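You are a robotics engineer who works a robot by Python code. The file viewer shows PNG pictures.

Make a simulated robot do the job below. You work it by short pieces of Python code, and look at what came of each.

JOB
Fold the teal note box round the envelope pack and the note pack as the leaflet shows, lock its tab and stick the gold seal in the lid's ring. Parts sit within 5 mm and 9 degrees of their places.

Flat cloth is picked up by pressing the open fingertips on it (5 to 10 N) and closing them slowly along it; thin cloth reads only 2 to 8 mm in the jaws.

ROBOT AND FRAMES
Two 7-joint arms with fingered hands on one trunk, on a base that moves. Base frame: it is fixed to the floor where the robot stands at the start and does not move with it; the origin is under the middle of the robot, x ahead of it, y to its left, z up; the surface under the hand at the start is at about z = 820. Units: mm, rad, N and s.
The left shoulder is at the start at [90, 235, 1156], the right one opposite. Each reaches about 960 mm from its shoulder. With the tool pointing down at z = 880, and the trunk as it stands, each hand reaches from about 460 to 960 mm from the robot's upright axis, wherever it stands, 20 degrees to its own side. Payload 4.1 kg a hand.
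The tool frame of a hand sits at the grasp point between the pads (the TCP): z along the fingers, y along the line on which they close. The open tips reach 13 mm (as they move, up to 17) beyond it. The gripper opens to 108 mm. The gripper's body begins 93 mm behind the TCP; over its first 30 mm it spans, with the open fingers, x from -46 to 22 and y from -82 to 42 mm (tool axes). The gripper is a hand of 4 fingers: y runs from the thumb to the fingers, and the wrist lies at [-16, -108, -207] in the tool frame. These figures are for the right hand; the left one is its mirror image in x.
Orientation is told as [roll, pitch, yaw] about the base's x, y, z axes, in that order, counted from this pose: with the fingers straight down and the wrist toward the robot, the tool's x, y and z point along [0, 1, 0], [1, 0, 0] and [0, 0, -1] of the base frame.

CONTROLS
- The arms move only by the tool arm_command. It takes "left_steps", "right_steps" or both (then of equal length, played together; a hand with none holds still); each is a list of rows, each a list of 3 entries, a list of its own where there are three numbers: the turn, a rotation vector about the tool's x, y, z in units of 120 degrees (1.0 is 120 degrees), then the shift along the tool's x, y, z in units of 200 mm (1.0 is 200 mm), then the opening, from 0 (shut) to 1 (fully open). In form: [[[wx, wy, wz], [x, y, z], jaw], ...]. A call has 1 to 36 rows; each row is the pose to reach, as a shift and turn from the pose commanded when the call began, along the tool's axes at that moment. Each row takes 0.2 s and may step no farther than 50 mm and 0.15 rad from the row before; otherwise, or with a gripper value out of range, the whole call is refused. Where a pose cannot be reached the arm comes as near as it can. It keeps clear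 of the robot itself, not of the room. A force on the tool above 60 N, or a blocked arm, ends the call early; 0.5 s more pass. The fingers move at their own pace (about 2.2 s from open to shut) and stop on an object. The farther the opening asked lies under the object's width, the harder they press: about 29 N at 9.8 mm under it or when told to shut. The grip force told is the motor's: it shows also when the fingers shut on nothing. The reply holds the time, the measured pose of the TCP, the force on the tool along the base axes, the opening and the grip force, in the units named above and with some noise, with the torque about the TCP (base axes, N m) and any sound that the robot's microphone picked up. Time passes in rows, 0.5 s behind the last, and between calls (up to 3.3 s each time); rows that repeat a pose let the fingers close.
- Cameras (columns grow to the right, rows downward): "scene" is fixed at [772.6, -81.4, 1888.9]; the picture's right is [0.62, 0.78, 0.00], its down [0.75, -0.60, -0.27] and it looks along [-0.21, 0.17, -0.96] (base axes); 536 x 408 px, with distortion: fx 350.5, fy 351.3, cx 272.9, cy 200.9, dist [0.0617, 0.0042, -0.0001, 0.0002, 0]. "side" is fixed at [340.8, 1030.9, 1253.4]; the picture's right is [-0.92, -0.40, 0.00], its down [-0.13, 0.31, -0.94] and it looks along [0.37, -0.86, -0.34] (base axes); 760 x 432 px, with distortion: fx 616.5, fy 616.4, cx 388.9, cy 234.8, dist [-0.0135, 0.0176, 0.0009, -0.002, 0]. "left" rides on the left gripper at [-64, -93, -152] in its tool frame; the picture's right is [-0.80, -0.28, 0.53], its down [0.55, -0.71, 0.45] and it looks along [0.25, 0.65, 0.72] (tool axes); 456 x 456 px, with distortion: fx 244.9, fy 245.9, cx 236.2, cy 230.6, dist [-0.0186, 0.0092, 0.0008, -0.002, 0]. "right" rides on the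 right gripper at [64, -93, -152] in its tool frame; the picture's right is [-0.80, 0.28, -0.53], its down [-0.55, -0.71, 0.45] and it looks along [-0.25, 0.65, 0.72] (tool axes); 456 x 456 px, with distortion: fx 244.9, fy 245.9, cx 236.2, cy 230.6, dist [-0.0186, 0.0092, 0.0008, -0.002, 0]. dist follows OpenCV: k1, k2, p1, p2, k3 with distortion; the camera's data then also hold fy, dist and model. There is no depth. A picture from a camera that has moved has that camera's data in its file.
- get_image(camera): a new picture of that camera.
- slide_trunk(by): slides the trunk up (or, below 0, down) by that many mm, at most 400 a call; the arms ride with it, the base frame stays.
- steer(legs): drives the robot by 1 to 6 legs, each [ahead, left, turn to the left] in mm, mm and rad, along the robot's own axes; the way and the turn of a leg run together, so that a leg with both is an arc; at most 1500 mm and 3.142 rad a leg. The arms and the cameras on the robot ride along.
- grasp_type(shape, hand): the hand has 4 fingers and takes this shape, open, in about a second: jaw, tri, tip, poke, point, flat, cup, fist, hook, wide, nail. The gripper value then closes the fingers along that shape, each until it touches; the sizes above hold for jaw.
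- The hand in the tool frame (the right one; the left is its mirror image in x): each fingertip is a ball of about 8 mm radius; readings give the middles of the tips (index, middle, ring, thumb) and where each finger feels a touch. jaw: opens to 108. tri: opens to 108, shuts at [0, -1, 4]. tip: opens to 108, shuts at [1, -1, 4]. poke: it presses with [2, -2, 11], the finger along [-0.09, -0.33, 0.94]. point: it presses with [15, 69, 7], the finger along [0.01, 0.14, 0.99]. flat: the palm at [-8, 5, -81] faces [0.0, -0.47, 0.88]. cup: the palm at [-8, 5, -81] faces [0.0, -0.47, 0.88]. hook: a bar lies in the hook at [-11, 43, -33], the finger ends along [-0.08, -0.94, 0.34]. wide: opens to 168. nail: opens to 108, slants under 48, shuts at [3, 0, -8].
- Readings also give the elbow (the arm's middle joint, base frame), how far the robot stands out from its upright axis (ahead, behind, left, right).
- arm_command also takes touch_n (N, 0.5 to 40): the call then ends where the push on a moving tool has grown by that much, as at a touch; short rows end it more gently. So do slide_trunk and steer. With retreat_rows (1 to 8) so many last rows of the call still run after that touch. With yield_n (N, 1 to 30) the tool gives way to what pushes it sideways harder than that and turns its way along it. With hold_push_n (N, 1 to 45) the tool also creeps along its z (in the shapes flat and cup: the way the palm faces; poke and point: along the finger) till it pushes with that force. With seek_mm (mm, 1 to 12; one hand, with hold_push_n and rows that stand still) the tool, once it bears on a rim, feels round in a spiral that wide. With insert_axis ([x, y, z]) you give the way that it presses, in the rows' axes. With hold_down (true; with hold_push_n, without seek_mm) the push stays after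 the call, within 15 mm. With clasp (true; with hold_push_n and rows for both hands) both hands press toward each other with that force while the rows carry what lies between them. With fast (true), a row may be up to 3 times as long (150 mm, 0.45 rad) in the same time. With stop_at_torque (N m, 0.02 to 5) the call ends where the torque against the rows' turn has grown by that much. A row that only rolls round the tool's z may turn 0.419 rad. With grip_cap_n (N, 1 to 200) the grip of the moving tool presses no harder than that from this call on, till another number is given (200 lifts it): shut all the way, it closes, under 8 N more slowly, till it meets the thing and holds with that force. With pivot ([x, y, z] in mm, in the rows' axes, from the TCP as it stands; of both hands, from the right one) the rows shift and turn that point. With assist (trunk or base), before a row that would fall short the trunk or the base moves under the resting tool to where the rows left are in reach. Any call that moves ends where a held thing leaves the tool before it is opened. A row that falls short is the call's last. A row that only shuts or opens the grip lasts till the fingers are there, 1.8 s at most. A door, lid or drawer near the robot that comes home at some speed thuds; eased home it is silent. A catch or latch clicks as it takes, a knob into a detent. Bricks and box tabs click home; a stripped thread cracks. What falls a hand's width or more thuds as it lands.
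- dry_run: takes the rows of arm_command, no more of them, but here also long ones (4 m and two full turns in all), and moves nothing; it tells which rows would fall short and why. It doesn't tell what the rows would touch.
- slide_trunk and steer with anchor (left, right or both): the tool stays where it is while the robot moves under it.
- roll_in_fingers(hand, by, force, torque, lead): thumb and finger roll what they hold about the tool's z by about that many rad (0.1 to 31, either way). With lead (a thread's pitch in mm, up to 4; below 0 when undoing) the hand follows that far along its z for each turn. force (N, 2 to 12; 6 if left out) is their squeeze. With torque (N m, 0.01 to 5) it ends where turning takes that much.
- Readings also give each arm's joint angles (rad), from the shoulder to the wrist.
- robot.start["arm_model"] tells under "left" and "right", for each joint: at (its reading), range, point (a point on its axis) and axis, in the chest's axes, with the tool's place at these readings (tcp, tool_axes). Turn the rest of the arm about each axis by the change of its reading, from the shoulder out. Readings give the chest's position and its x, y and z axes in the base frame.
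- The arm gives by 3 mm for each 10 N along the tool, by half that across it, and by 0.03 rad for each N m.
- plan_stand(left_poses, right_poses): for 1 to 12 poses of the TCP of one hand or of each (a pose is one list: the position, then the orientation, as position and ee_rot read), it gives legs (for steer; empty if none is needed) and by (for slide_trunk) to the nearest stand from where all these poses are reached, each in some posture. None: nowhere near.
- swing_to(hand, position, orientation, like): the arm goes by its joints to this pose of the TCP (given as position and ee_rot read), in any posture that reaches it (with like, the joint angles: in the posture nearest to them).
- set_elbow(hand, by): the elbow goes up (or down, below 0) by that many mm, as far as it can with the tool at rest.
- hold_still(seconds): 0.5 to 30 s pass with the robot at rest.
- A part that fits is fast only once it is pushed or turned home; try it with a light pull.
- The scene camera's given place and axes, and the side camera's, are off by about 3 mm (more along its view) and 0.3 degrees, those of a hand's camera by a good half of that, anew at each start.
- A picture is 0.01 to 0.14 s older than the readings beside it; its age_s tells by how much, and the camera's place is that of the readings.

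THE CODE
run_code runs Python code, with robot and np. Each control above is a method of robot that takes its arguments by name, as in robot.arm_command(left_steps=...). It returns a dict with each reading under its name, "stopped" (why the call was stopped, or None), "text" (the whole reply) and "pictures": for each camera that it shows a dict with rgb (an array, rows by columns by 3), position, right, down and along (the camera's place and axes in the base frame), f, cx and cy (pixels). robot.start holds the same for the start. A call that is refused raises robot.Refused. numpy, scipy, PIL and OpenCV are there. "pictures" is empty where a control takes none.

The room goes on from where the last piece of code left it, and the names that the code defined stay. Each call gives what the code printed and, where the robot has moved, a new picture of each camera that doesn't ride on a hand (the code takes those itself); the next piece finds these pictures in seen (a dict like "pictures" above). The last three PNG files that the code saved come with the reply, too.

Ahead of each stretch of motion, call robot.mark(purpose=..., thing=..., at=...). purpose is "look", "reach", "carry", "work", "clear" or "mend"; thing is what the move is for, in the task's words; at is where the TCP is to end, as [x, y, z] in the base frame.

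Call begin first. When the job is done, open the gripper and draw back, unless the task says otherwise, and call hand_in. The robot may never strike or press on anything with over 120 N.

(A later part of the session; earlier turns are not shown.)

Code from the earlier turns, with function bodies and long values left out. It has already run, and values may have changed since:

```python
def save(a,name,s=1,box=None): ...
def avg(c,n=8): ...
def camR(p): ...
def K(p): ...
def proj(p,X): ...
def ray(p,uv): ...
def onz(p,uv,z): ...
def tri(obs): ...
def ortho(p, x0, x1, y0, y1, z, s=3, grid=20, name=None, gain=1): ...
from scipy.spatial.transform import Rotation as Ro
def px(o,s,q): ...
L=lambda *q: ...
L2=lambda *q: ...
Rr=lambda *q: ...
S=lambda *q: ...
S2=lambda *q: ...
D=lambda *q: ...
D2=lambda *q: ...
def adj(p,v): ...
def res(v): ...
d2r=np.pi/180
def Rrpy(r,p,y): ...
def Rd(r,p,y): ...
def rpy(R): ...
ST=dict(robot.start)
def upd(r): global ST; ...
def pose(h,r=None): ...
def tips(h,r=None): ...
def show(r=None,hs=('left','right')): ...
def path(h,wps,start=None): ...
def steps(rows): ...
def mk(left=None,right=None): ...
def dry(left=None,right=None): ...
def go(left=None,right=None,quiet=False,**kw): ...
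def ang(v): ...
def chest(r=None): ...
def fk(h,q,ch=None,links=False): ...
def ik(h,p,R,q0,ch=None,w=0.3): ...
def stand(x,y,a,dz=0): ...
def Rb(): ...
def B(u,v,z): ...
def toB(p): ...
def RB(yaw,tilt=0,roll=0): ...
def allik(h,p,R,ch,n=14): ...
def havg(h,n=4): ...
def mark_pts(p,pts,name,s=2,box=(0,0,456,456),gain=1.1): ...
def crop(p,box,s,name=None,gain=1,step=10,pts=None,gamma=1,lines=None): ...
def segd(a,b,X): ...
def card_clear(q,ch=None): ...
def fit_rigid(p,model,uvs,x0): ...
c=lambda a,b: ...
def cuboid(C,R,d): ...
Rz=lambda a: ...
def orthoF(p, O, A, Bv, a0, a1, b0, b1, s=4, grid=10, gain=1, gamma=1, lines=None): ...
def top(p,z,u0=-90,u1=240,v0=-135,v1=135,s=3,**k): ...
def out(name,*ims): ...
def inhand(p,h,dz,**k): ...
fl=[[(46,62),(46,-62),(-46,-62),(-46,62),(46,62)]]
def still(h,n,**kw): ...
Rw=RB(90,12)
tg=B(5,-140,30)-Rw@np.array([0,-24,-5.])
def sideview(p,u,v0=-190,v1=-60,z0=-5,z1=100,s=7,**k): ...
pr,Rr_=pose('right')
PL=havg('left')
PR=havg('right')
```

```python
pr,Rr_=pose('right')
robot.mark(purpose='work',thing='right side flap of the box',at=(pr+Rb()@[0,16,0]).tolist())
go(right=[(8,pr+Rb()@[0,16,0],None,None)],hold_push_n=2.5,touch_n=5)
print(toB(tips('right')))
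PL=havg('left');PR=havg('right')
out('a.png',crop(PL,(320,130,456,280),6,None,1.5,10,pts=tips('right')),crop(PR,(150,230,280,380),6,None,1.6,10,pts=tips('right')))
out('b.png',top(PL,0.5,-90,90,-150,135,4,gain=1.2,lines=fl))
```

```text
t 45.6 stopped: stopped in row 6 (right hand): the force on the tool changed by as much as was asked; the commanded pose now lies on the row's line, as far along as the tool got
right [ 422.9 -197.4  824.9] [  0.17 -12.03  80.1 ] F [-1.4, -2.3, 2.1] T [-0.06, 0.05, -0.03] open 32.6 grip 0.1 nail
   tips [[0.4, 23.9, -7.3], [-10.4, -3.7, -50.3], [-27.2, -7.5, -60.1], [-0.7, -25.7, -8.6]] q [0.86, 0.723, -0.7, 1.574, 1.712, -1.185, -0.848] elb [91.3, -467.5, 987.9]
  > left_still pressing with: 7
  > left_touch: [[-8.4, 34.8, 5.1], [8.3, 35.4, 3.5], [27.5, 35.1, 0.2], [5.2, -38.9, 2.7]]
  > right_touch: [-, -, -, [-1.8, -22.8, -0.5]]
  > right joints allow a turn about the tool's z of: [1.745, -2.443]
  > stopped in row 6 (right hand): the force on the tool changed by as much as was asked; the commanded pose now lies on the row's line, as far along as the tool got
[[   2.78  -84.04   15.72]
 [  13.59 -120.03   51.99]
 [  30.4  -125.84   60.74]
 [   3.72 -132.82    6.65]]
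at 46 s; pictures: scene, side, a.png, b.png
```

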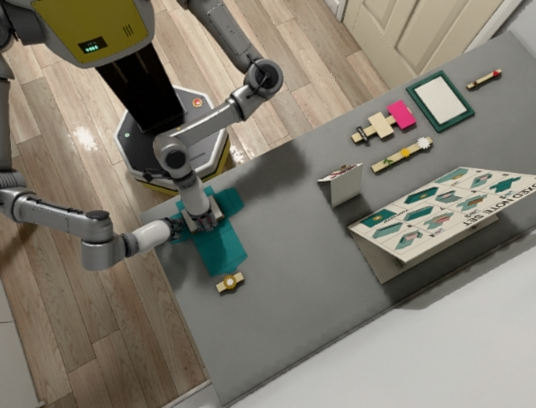

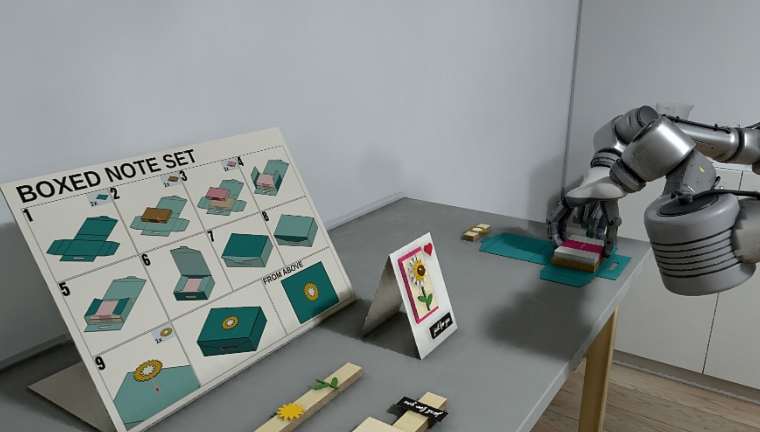

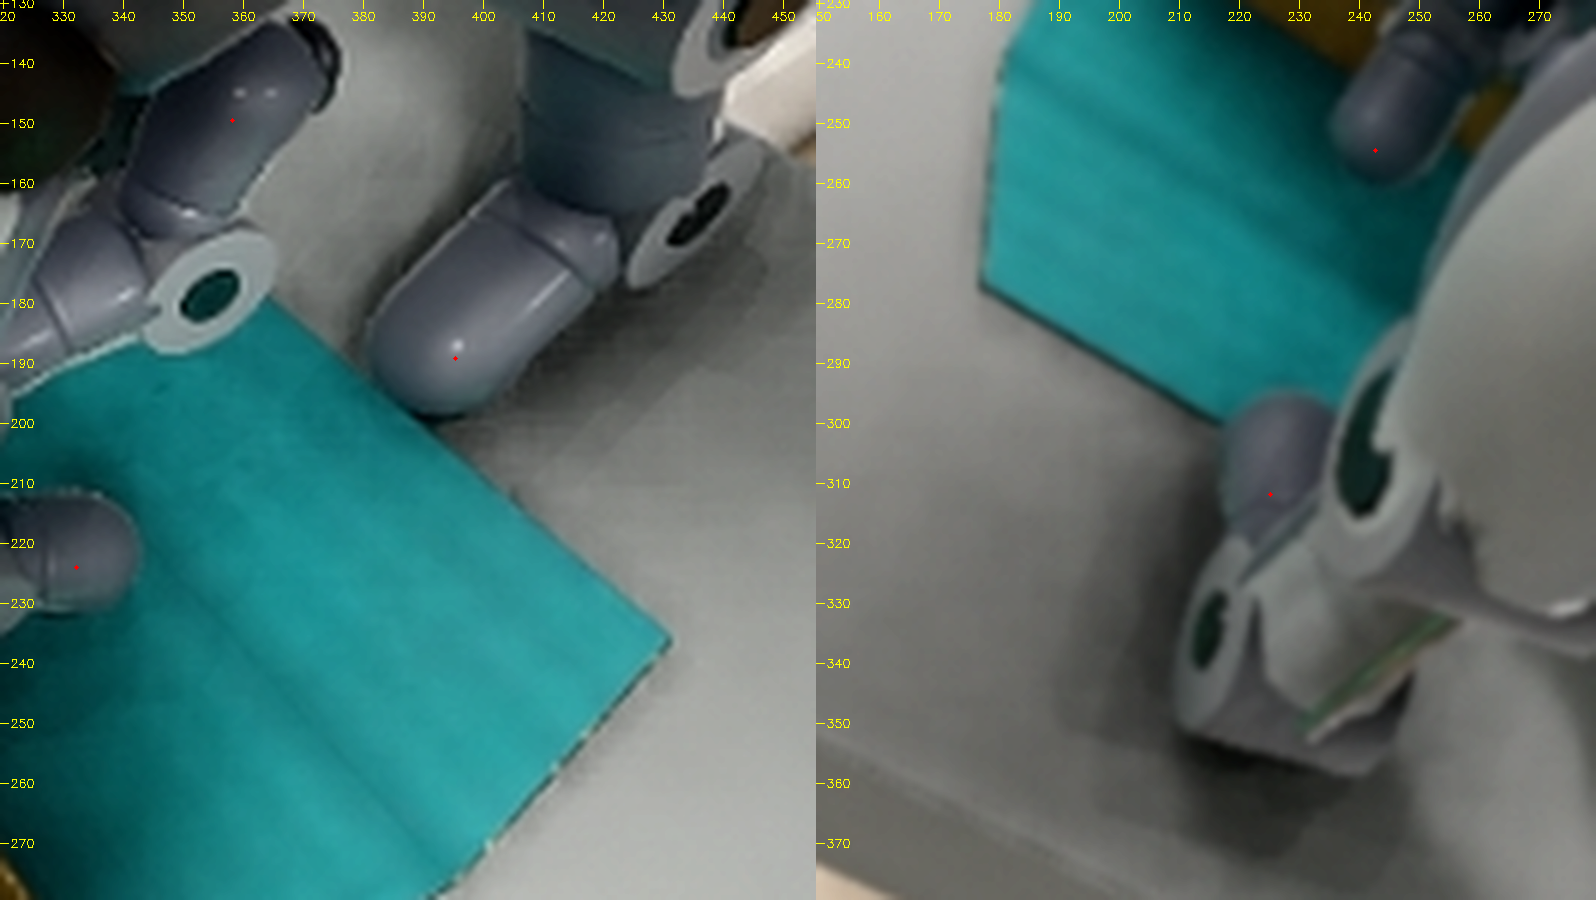

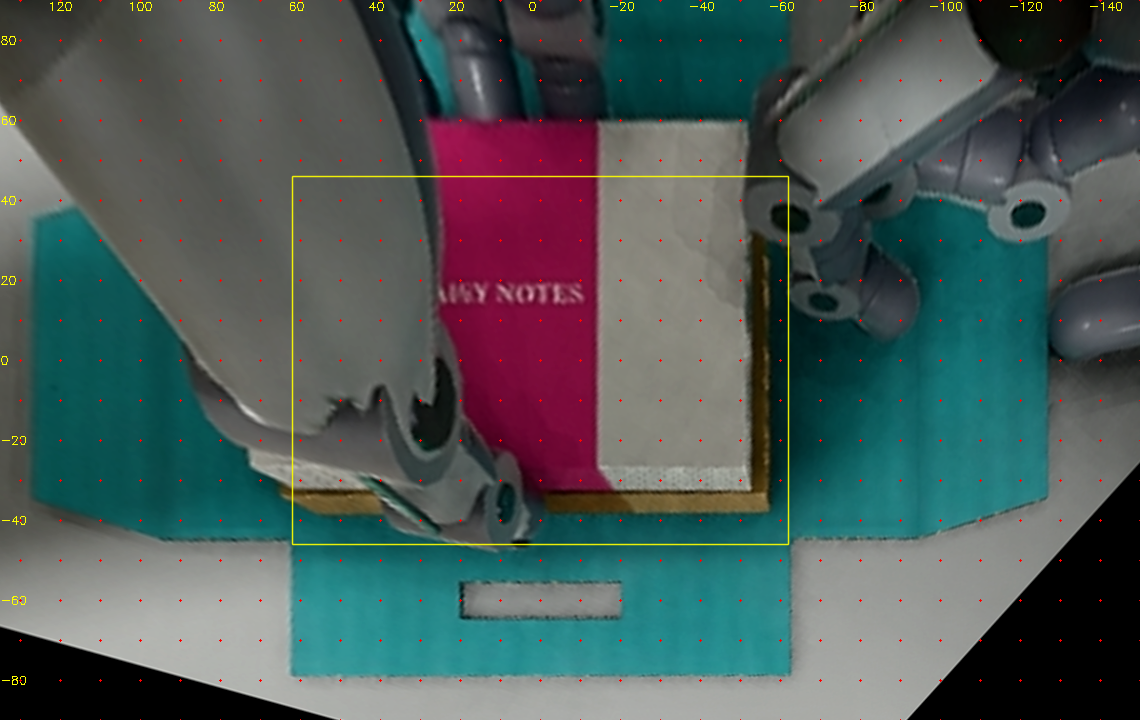

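```python
pr,Rr_=pose('right')
robot.mark(purpose='work',thing='right side wall of the box',at=(pr+Rb()@[0,2.2,12]).tolist())
go(right=[(1,pr+Rb()@[0,0.5,1.2],None,None),(2,pr+Rb()@[0,1.1,6],None,None),(2,pr+Rb()@[0,2.2,12],None,None)])
print(toB(tips('right')))
PL=havg('left');PR=havg('right')
out('a.png',crop(PL,(300,110,456,310),5,None,1.5,10,pts=tips('right')),crop(PR,(140,190,290,380),5,None,1.6,10,pts=tips('right')))
```

```text
t 47.1 stopped: None
right [ 423.  -196.3  836.8] [  0.11 -11.97  80.21] F [-0.7, -3.8, 0.2] T [-0.03, 0.01, -0.07] open 32.9 grip 0.2 nail
   tips [[0.4, 23.9, -7.3], [-10.4, -3.7, -50.3], [-27.2, -7.5, -60.1], [-0.7, -25.7, -8.6]] q [0.871, 0.728, -0.693, 1.588, 1.716, -1.194, -0.829] elb [94.5, -470.1, 990.8]
  > left_still pressing with: 7
  > left_touch: [[-9.5, 35.1, 5.2], [9.0, 34.8, 3.2], [27.9, 33.4, 0.0], [5.5, -39.2, 2.7]]
  > right_touch: [-, -, -, [-5.8, -19.2, -0.2]]
  > right joints allow a turn about the tool's z of: [1.745, -2.443]
[[   2.65  -82.93   27.6 ]
 [  13.48 -118.86   63.92]
 [  30.29 -124.63   72.68]
 [   3.68 -131.72   18.58]]
at 47 s; pictures: scene, side, a.png
```

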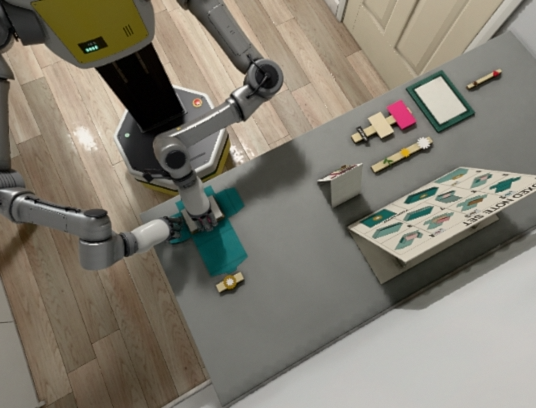

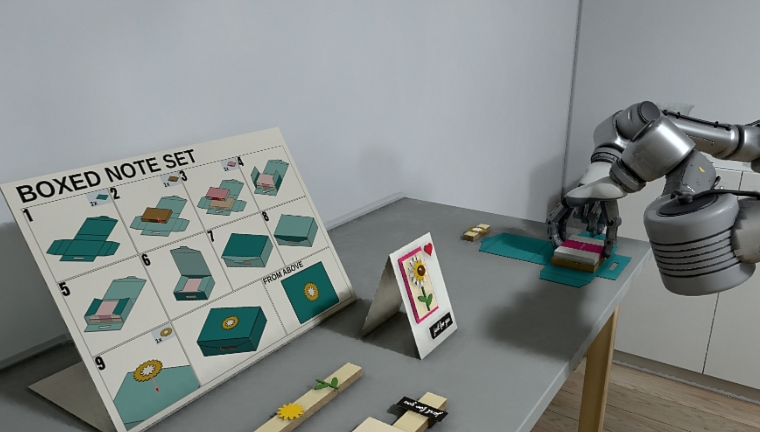

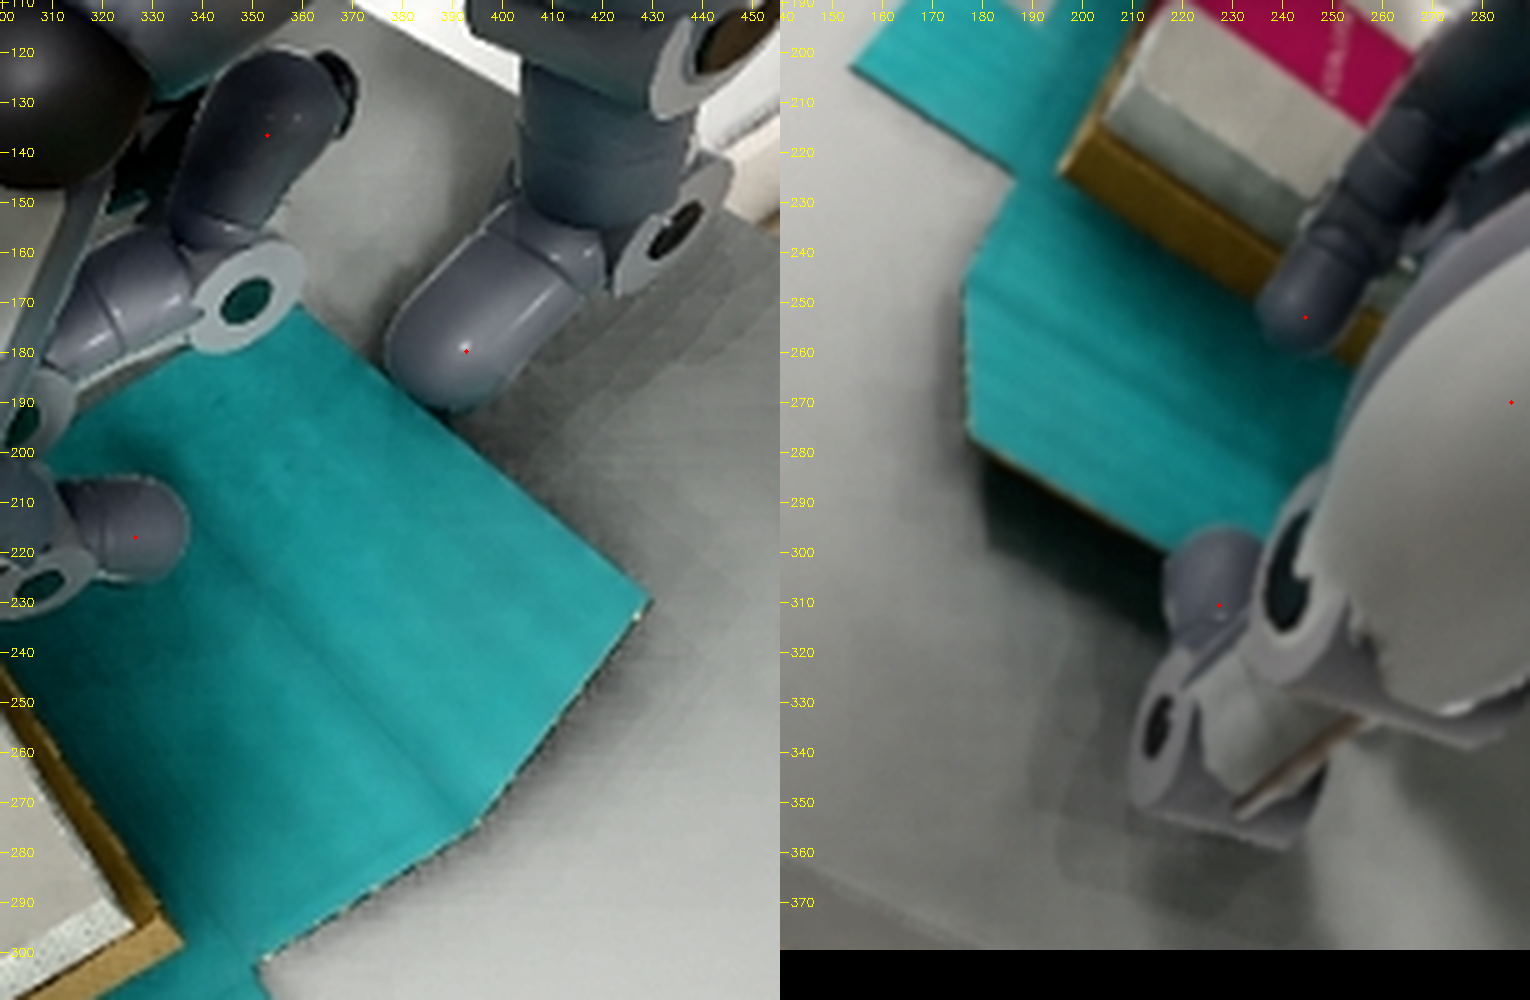

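```python
def arc_wps(h,dirv,R_,th0,th1,dtilt,n,k=np.array([0,-19.2,-0.2]),dr=0):
    """contact k (tool frame) runs round a crease; dirv = horizontal unit vector toward the crease"""
    p,Rt=pose(h); c0=p+Rt@k; up=np.array([0,0,1.]); ax=np.cross(dirv,up); w=[]
    f=lambda th,r:r*(-np.cos(th*d2r)*dirv+np.sin(th*d2r)*up)
    for i in range(1,n+1):
        s=i/n; s=0.65*s+0.35*(1-np.cos(np.pi*s))/2
        Rn_=Ro.from_rotvec(ax*dtilt*s*d2r).as_matrix()@Rt
        c=c0+f(th0+(th1-th0)*s,R_+dr*s)-f(th0,R_); w.append((1,c-Rn_@k,Rn_,None))
    return w
w=arc_wps('right',Rb()[:,1],63,10.4,60,14,11); print(toB(w[-1][1]),rpy(w[-1][2])/d2r)
robot.mark(purpose='work',thing='right side wall of the box',at=w[-1][1].tolist())
go(right=w,touch_n=6)
print(toB(tips('right')))
PL=havg('left');PR=havg('right')
out('a.png',crop(PL,(200,30,456,340),3,None,1.5,50,pts=tips('right')),crop(PR,(110,150,320,400),3.7,None,1.6,50,pts=tips('right')))
```

```text
[  3.   -75.8   63.13] [  0.14 -25.97  80.21]
t 50.0 stopped: None
right [ 428.3 -165.   883.4] [  0.06 -25.9   80.21] F [0.0, 0.3, 0.0] T [0.0, -0.02, -0.01] open 32.8 grip 0.1 nail
   tips [[0.4, 23.9, -7.3], [-10.4, -3.7, -50.3], [-27.2, -7.5, -60.1], [-0.7, -25.7, -8.6]] q [0.831, 0.695, -0.559, 1.585, 1.864, -1.155, -0.894] elb [85.7, -467.7, 979.3]
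  > left_still pressing with: 7
  > left_touch: [[-8.8, 35.6, 5.5], [8.9, 35.1, 3.8], [27.3, 34.3, 0.1], [5.5, -38.3, 3.0]]
  > right joints allow a turn about the tool's z of: [3.316, -2.443]
[[   2.58  -54.74   79.11]
 [  13.36  -98.36  105.72]
 [  30.16 -106.07  112.86]
 [   3.62  -99.92   58.61]]
at 50 s; pictures: scene, side, a.png
```

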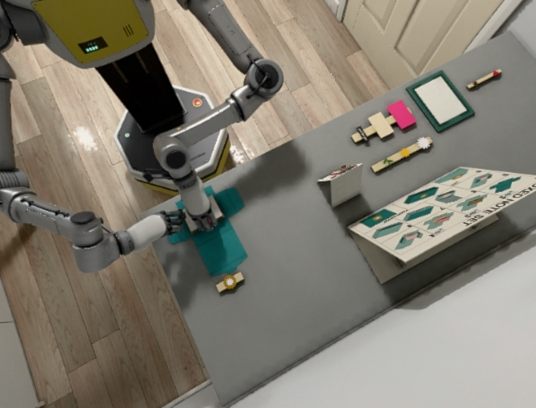

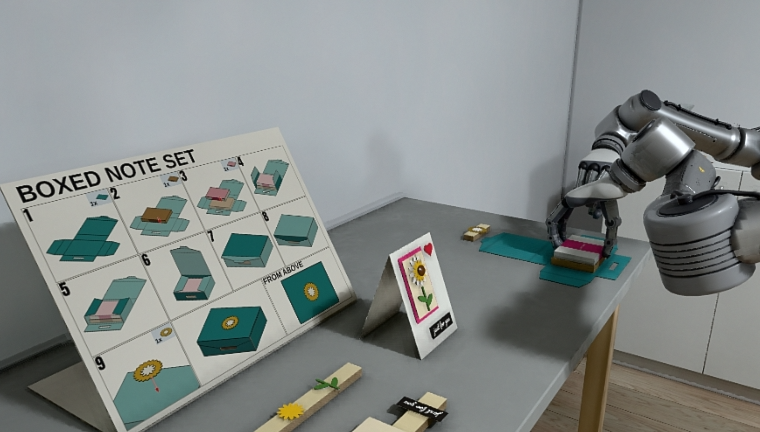

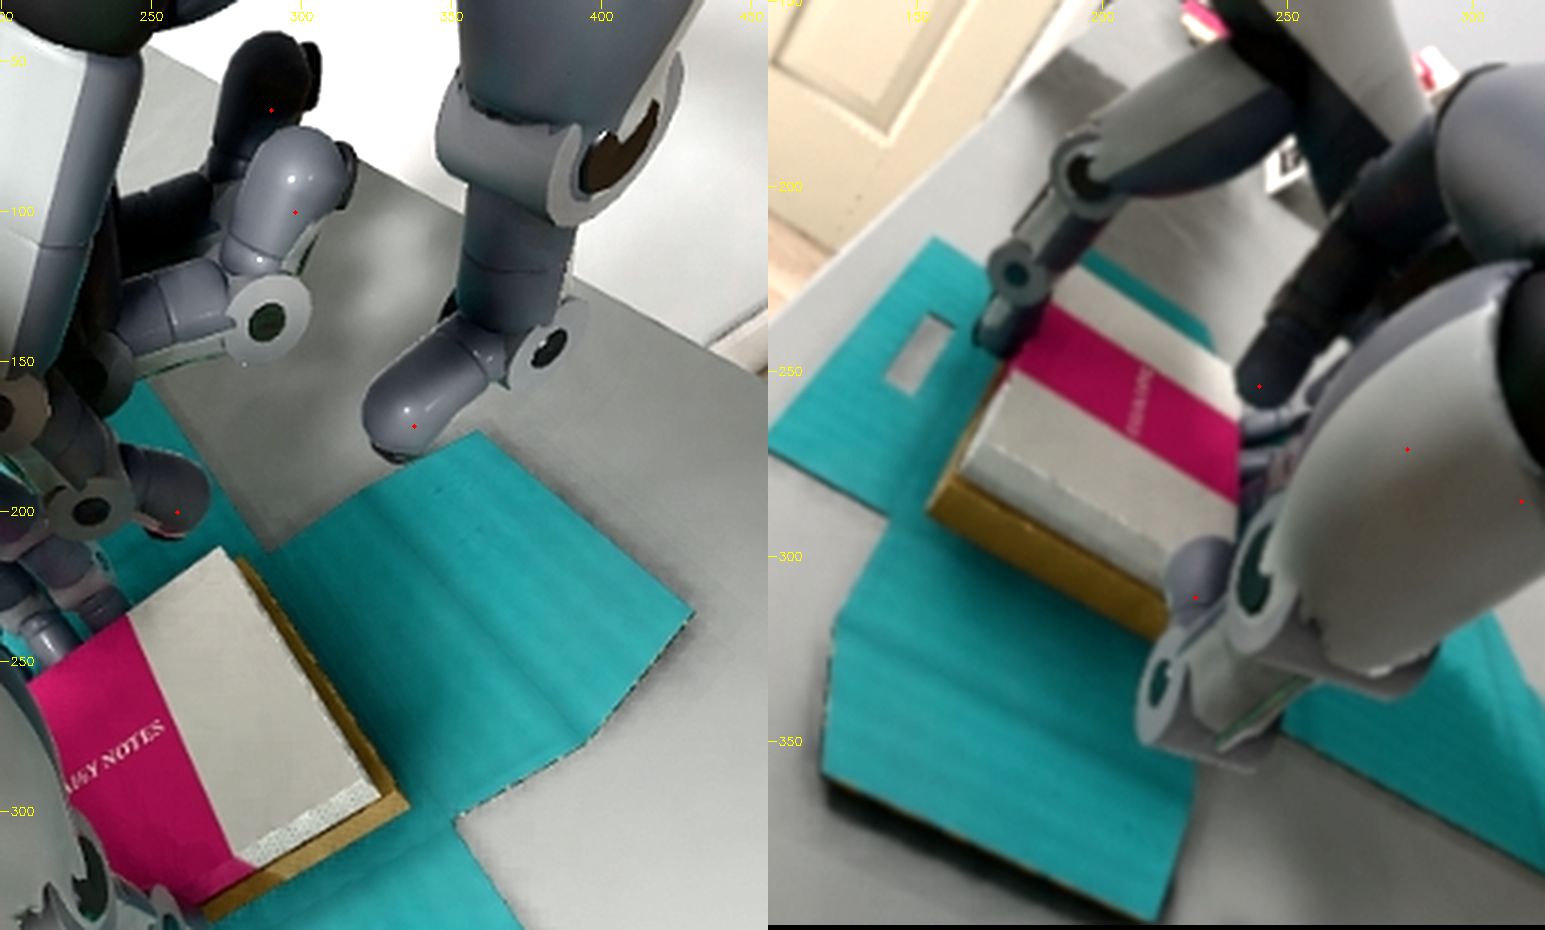

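```python
ZT=0.3   # top face of the blank in the box frame
def box_model(a):
    """a: dict of fold angles in degrees; returns outlines in the box frame"""
    g=lambda k:a.get(k,0)*d2r; o={}
    o['floor']=np.array([[46,62,ZT],[46,-62,ZT],[-46,-62,ZT],[-46,62,ZT],[46,62,ZT]])
    for s,n in [(1,'L'),(-1,'R')]:
        t1=g('w'+n); t2=t1+g('f'+n)
        h0=np.array([0,62*s,ZT]); h1=h0+31.5*np.array([0,s*np.cos(t1),np.sin(t1)]); h2=h1+32.8*np.array([0,s*np.cos(t2),np.sin(t2)]); e=np.array([1,0,0])
        o['w'+n]=np.array([h0+45*e,h1+45*e,h1-45*e,h0-45*e]); o['f'+n]=np.array([h1+45*e,h2+35*e,h2-35*e,h1-45*e])
    e=np.array([0,1,0]); t=g('front'); h0=np.array([-46,0,ZT]); d=np.array([-np.cos(t),0,np.sin(t)])
    o['front']=np.array([h0+62*e,h0+33*d+62*e,h0+33*d-62*e,h0-62*e]); o['slot']=np.array([h0+9.5*d+20*e,h0+18.7*d+20*e,h0+18.7*d-20*e,h0+9.5*d-20*e,h0+9.5*d+20*e])
    D_=lambda t:np.array([np.cos(t),0,np.sin(t)]); t1=g('back'); t2=t1+g('lid'); t3=t2+g('tuck'); t4=t3+g('tab')
    h0=np.array([46,0,ZT]); h1=h0+33.5*D_(t1); h2=h1+93.5*D_(t2); h3=h2+8.5*D_(t3); h4=h2+19*D_(t3); h5=h4+8.5*D_(t4)
    o['back']=np.array([h0+62*e,h1+62*e,h1-62*e,h0-62*e]); o['lid']=np.array([h1+62*e,h2+62*e,h2-62*e,h1-62*e])
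    o['tuck']=np.array([h2+62*e,h3+62*e,h4+17*e,h5+13*e,h5-13*e,h4-17*e,h3-62*e,h2-62*e])
    return o
def box_lines(a,keys=None): return [np.array([B(*q) for q in v]) for k,v in box_model(a).items() if keys is None or k in keys]
cl=lambda *q:px((200,30),3,q); cr=lambda a,b:px((110,150),3.7,(a-768,b))
for n,ul,ur in [('edgeN',cl(695,613),cr(823,772)),('edgeF',cl(478,431),cr(1156,920)),('creaseN',cl(590,740),cr(834,628)),('baseN',cl(455,820),cr(889,517))]:
    X,e=tri([(PL,ul),(PR,ur)]); print(n,toB(X),e)
ln=box_lines({'wR':6})
out('a.png',crop(PL,(200,130,456,440),3,None,1.3,50,lines=ln),crop(PR,(90,170,350,420),3.5,None,1.4,50,lines=ln))
```

```text
edgeN [ -35.61 -124.14    8.32] [array([-0.2, -0.1]), array([-0.2, -0. ])]
edgeF [  32.25 -123.88    9.06] [array([0.1, 0.1]), array([ 0.1, -0. ])]
creaseN [-44.84 -93.89   2.9 ] [array([-0.2, -0.1]), array([-0.2, -0. ])]
baseN [-45.88 -62.44   4.16] [array([0.1, 0.1]), array([0.1, 0. ])]
at 50 s; pictures: a.png
```

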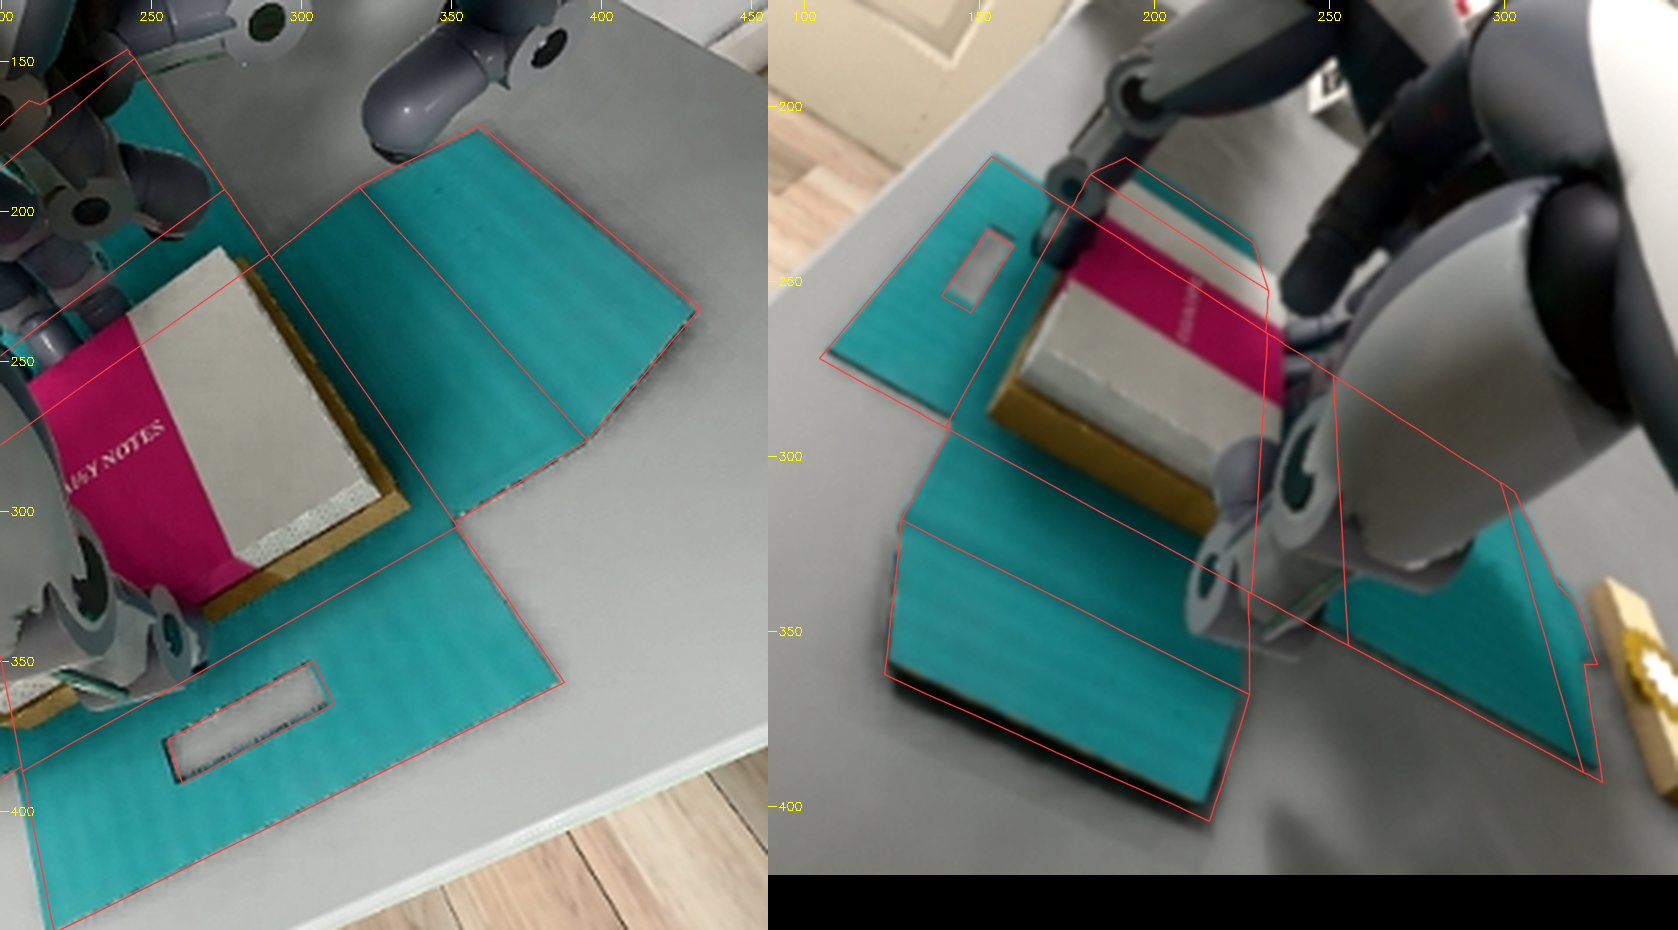

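```python
TH=np.array([-0.5,-25.3,-8.5])   # thumb centre, nail shape, opening 0.3 (right hand)
def thumb_at(u,v,z,R,h='right'):
    k=TH*([1,1,1] if h=='right' else [-1,1,1]); return B(u,v,z)-R@k
Rw=RB(90,10)
robot.mark(purpose='mend',thing='right side flap of the box',at=thumb_at(3,-131,7.5,Rw).tolist())
go(right=[(6,thumb_at(3,-138,20,Rw),Rw,None),(3,thumb_at(3,-139,7.5,Rw),Rw,None)],quiet=True); print(toB(tips('right')),ST['right_ft_force'],ST.get('right_touch'))
pr,_=pose('right')
go(right=[(6,pr+Rb()@[0,11,0],None,None)],touch_n=2)
print(toB(tips('right')))
PL=havg('left');PR=havg('right')
out('a.png',crop(PL,(320,130,456,280),6,None,1.5,10,pts=tips('right')),crop(PR,(150,230,280,380),6,None,1.6,10,pts=tips('right')))
```

```text
[[   2.49  -90.68   16.07]
 [  13.2  -125.4    53.59]
 [  29.98 -130.88   62.59]
 [   3.52 -139.74    8.67]] [0.4, 0.2, 0.0] None
t 54.2 stopped: stopped in row 6 (right hand): the force on the tool changed by as much as was asked; the commanded pose now lies on the row's line, as far along as the tool got
right [ 422.7 -195.2  826.4] [ -0.06 -10.08  80.21] F [-0.8, -2.2, -0.1] T [-0.01, -0.01, -0.01] open 33.4 grip 0.0 nail
   tips [[0.4, 23.9, -7.3], [-10.4, -3.7, -50.3], [-27.2, -7.5, -60.1], [-0.9, -25.8, -8.7]] q [0.867, 0.716, -0.705, 1.588, 1.676, -1.203, -0.815] elb [91.0, -465.3, 988.7]
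  > left_still pressing with: 7
  > left_touch: [[-8.8, 35.2, 5.6], [9.8, 35.6, 3.6], [27.1, 34.8, -0.3], [5.2, -39.0, 3.5]]
  > right_touch: [-, -, -, [-2.1, -21.4, -2.0]]
  > right joints allow a turn about the tool's z of: [1.571, -2.443]
  > stopped in row 6 (right hand): the force on the tool changed by as much as was asked; the commanded pose now lies on the row's line, as far along as the tool got
[[   2.14  -81.51   16.47]
 [  12.85 -116.23   53.99]
 [  29.63 -121.71   62.99]
 [   3.37 -130.69    9.15]]
at 54 s; pictures: scene, side, a.png
```

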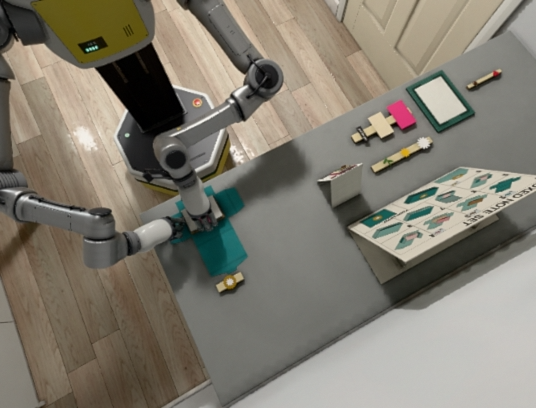

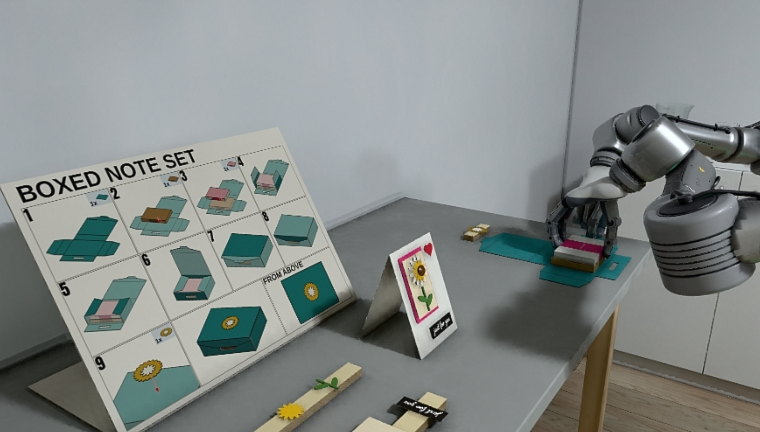

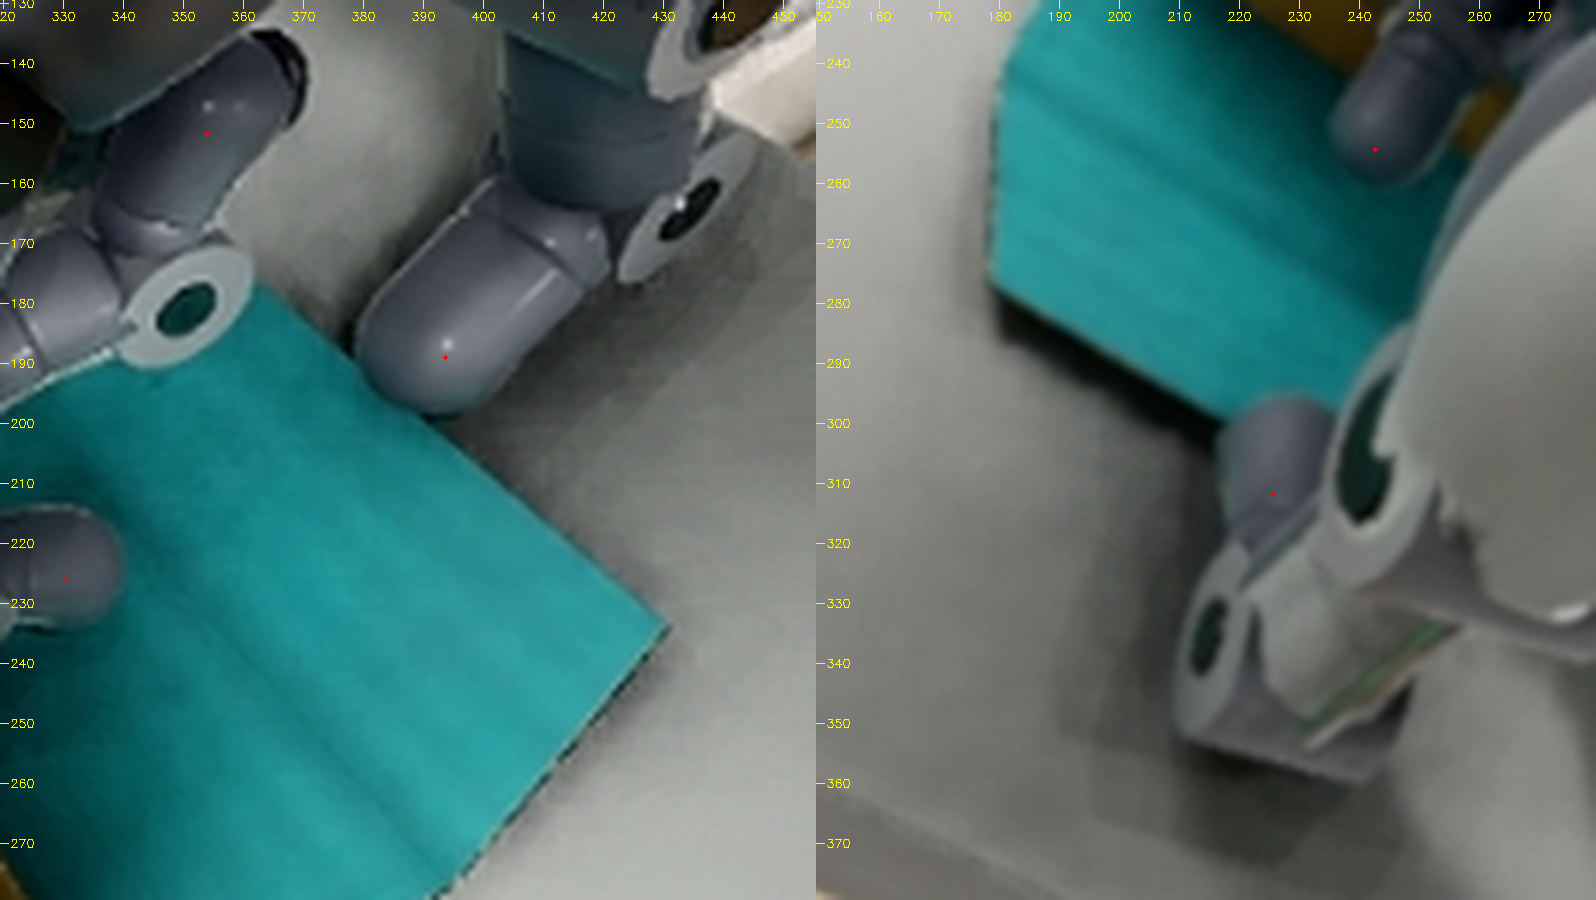

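```python
def edge(tw,tf): return np.array([-31.5*np.cos(tw*d2r)-32.8*np.cos((tw+tf)*d2r),31.5*np.sin(tw*d2r)+32.8*np.sin((tw+tf)*d2r)])
def edge_wps(h,dirv,seq):
    p,_=pose(h); e0=edge(*seq[0]); return [(1,p+dirv*(edge(*s)-e0)[0]+np.array([0,0,(edge(*s)-e0)[1]]),None,None) for s in seq[1:]]
seq=[(0,6),(0,10),(0.5,16),(2,23),(4,29),(7,34),(10,38),(14,41),(18,43),(22,44),(25,45)]
w=edge_wps('right',Rb()[:,1],seq)
robot.mark(purpose='work',thing='right side wall of the box',at=w[-1][1].tolist())
go(right=w,touch_n=7)
print(toB(tips('right')))
PL=havg('left');PR=havg('right'); ln=box_lines({'wR':25,'fR':45},['wR','fR'])
out('a.png',crop(PL,(230,80,456,340),3.5,None,1.4,50,lines=ln),crop(PR,(110,170,320,400),4,None,1.5,50,lines=ln))
```

```text
t 56.9 stopped: None
right [ 426.9 -171.7  866.2] [-0.06 -9.97 80.21] F [0.1, -1.2, 0.1] T [-0.02, 0.02, 0.0] open 31.1 grip 0.0 nail
   tips [[0.4, 23.9, -7.3], [-10.4, -3.7, -50.3], [-27.2, -7.5, -60.1], [-0.4, -23.6, -8.0]] q [0.925, 0.707, -0.7, 1.632, 1.669, -1.22, -0.717] elb [109.7, -460.9, 1002.6]
  > left_still pressing with: 7
  > left_touch: [[-8.7, 34.6, 5.2], [8.7, 34.8, 3.8], [27.6, 35.4, 0.0], [4.8, -38.3, 2.2]]
  > right_touch: [-, -, -, [-2.2, -19.2, -0.7]]
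  > right joints allow a turn about the tool's z of: [1.571, -2.443]
[[   2.32  -57.61   56.23]
 [  13.03  -92.26   93.81]
 [  29.81  -97.72  102.82]
 [   3.05 -104.52   48.69]]
at 57 s; pictures: scene, side, a.png
```

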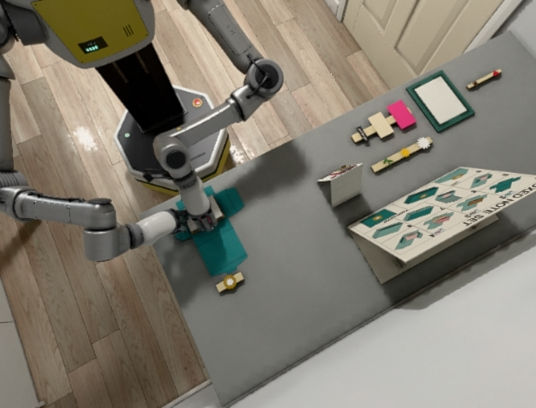

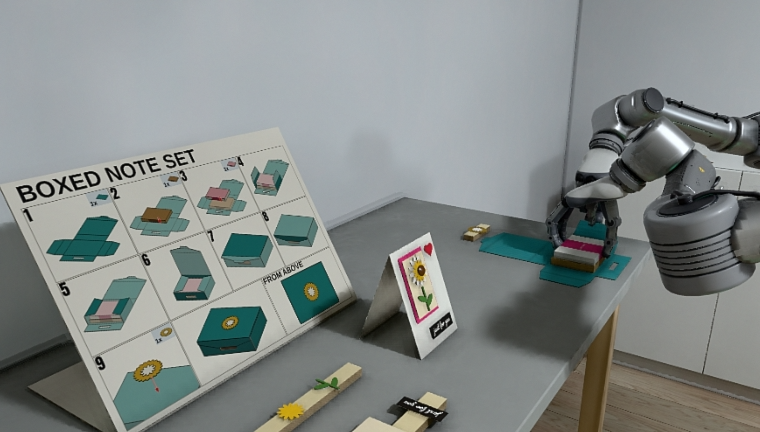

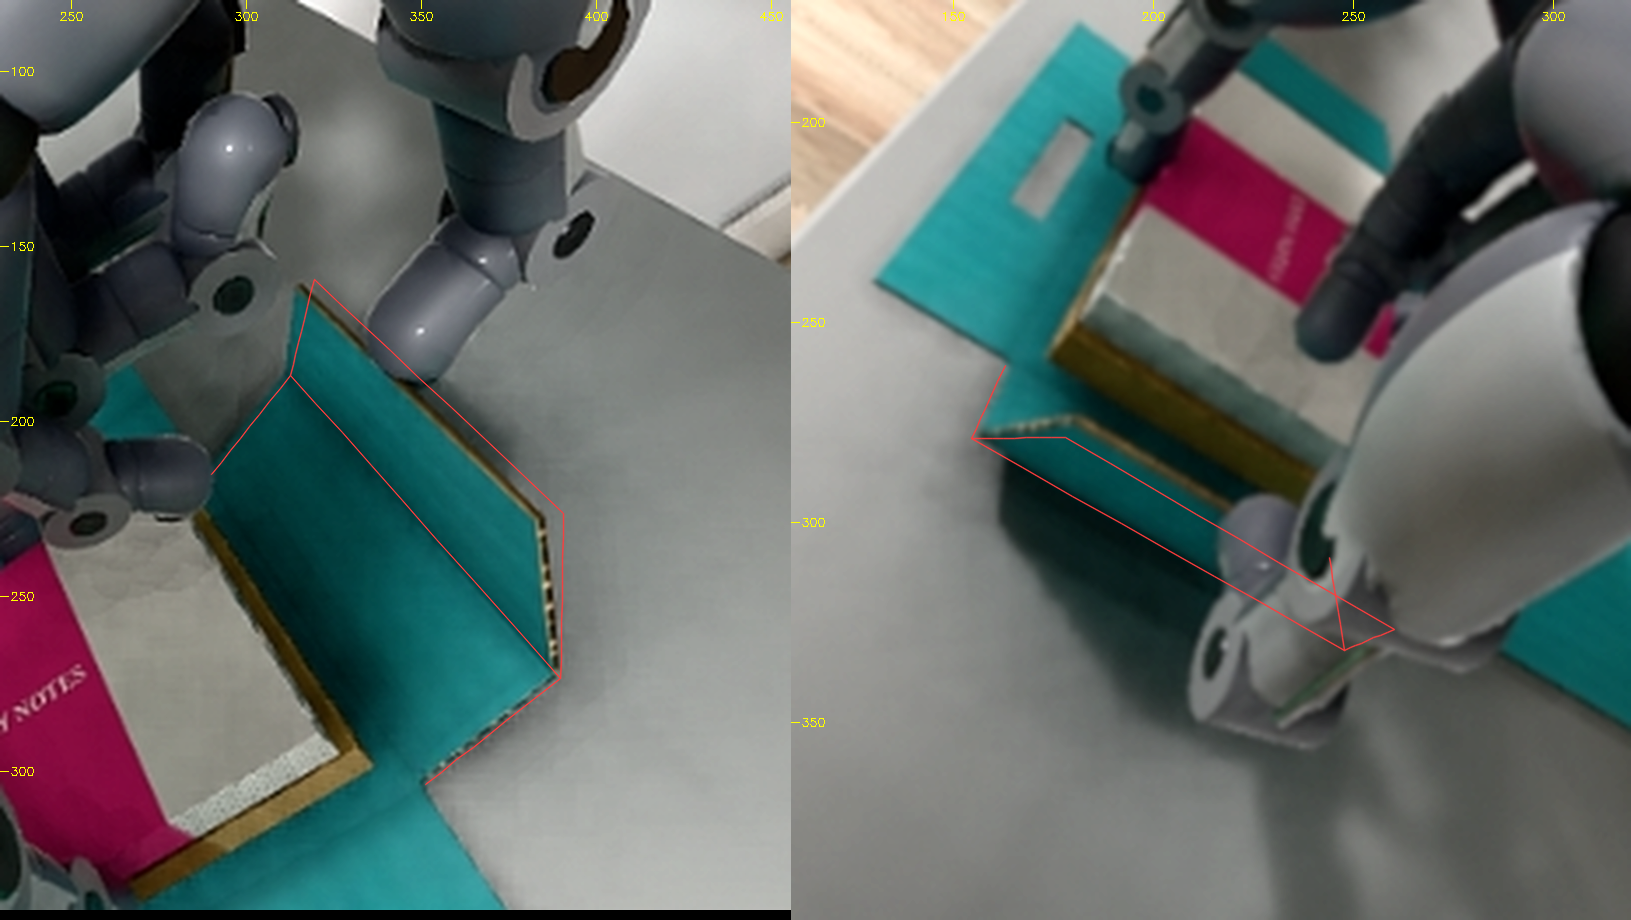

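```python
Rw=RB(90,20)
robot.mark(purpose='work',thing='right side wall of the box',at=thumb_at(3,-103,72,Rw).tolist())
go(right=[(3,thumb_at(3,-101,60,RB(90,16)),RB(90,16),None),(3,thumb_at(3,-105,74,Rw),Rw,None)],quiet=True)
PL=havg('left');PR=havg('right'); ln=box_lines({'wR':25,'fR':25},['wR','fR'])
out('a.png',crop(PL,(230,80,456,340),3.5,None,1.4,50,lines=ln),crop(PR,(90,190,320,420),4,None,1.5,50,lines=ln))
show()
RL=RB(-75,10)
lw=[(3,None,None,.86),(3,pose('left')[0]+[0,0,38],None,.9),(7,B(0,130,90),RB(-45,6),1.),(4,B(0,165,70),RL,1.)]
rw=[(8,None,None,None),(7,B(5,-42,55),RB(90,4),0.),(3,B(5,-38,33),RB(90,4),0.)]
dry(left=lw,right=rw)
q=np.array(ST['left_joint angles'])
for p_,R_ in [(B(0,165,70),RL),(thumb_at(0,138,7,RB(-90,3),'left'),RB(-90,3))]:
    q,e=ik('left',p_,R_,q); print(q,e,card_clear(q))
```

```text
t 58.7 stopped: None
left [435.  -97.5 845.8] [  0.23  -0.92 -11.52] F [-0.5, -0.2, 5.5] T [0.06, -0.01, 0.01] open 68.1 grip 12.1 jaw
   tips [[-8.6, 41.0, 5.2], [8.5, 39.3, 4.0], [27.7, 40.2, 0.2], [4.9, -43.7, 1.9]] q [1.073, 0.496, -1.197, 1.85, 0.51, -1.552, 1.44] elb [272.6, 273.4, 1004.6]
right [ 426.7 -170.1  895.5] [  0.17 -20.    80.21] F [0.5, -0.2, -0.1] T [0.01, -0.03, -0.03] open 33.0 grip 0.1 nail
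   tips [[0.4, 23.9, -7.3], [-10.4, -3.7, -50.3], [-27.2, -7.5, -60.1], [0.1, -23.9, -9.4]] q [0.876, 0.714, -0.588, 1.625, 1.794, -1.197, -0.794] elb [94.9, -466.5, 993.6]
  > left_still pressing with: 7
  > left_touch: [[-9.1, 35.4, 4.9], [8.6, 35.5, 4.9], [26.5, 34.7, 0.2], [5.7, -37.9, 2.4]]
  > right joints allow a turn about the tool's z of: [2.443, -2.443]
{'left_steps': (18, array([26.31,  0.17])), 'right_steps': (18, array([9.76, 0.06]))}
every row is in reach
left fingertips at the last pose, as now bent (base frame): [[461.0, 28.0, 890.0], [479.0, 31.0, 891.0], [497.0, 33.0, 895.0], [467.0, 113.0, 878.0]]
right fingertips at the last pose, as now bent (base frame): [[440.0, -107.0, 864.0], [445.0, -139.0, 906.0], [461.0, -147.0, 914.0], [433.0, -154.0, 862.0]]
[ 0.9   0.95 -0.76  1.78  1.68 -1.03 -0.51] 0.019218649187840133 [430, 349, 194, 183, 183]
[ 0.97  0.75 -0.88  1.59  1.67 -1.15 -0.75] 0.000351509910822971 [382, 298, 182, 182, 200]
at 59 s; pictures: scene, side, a.png
```

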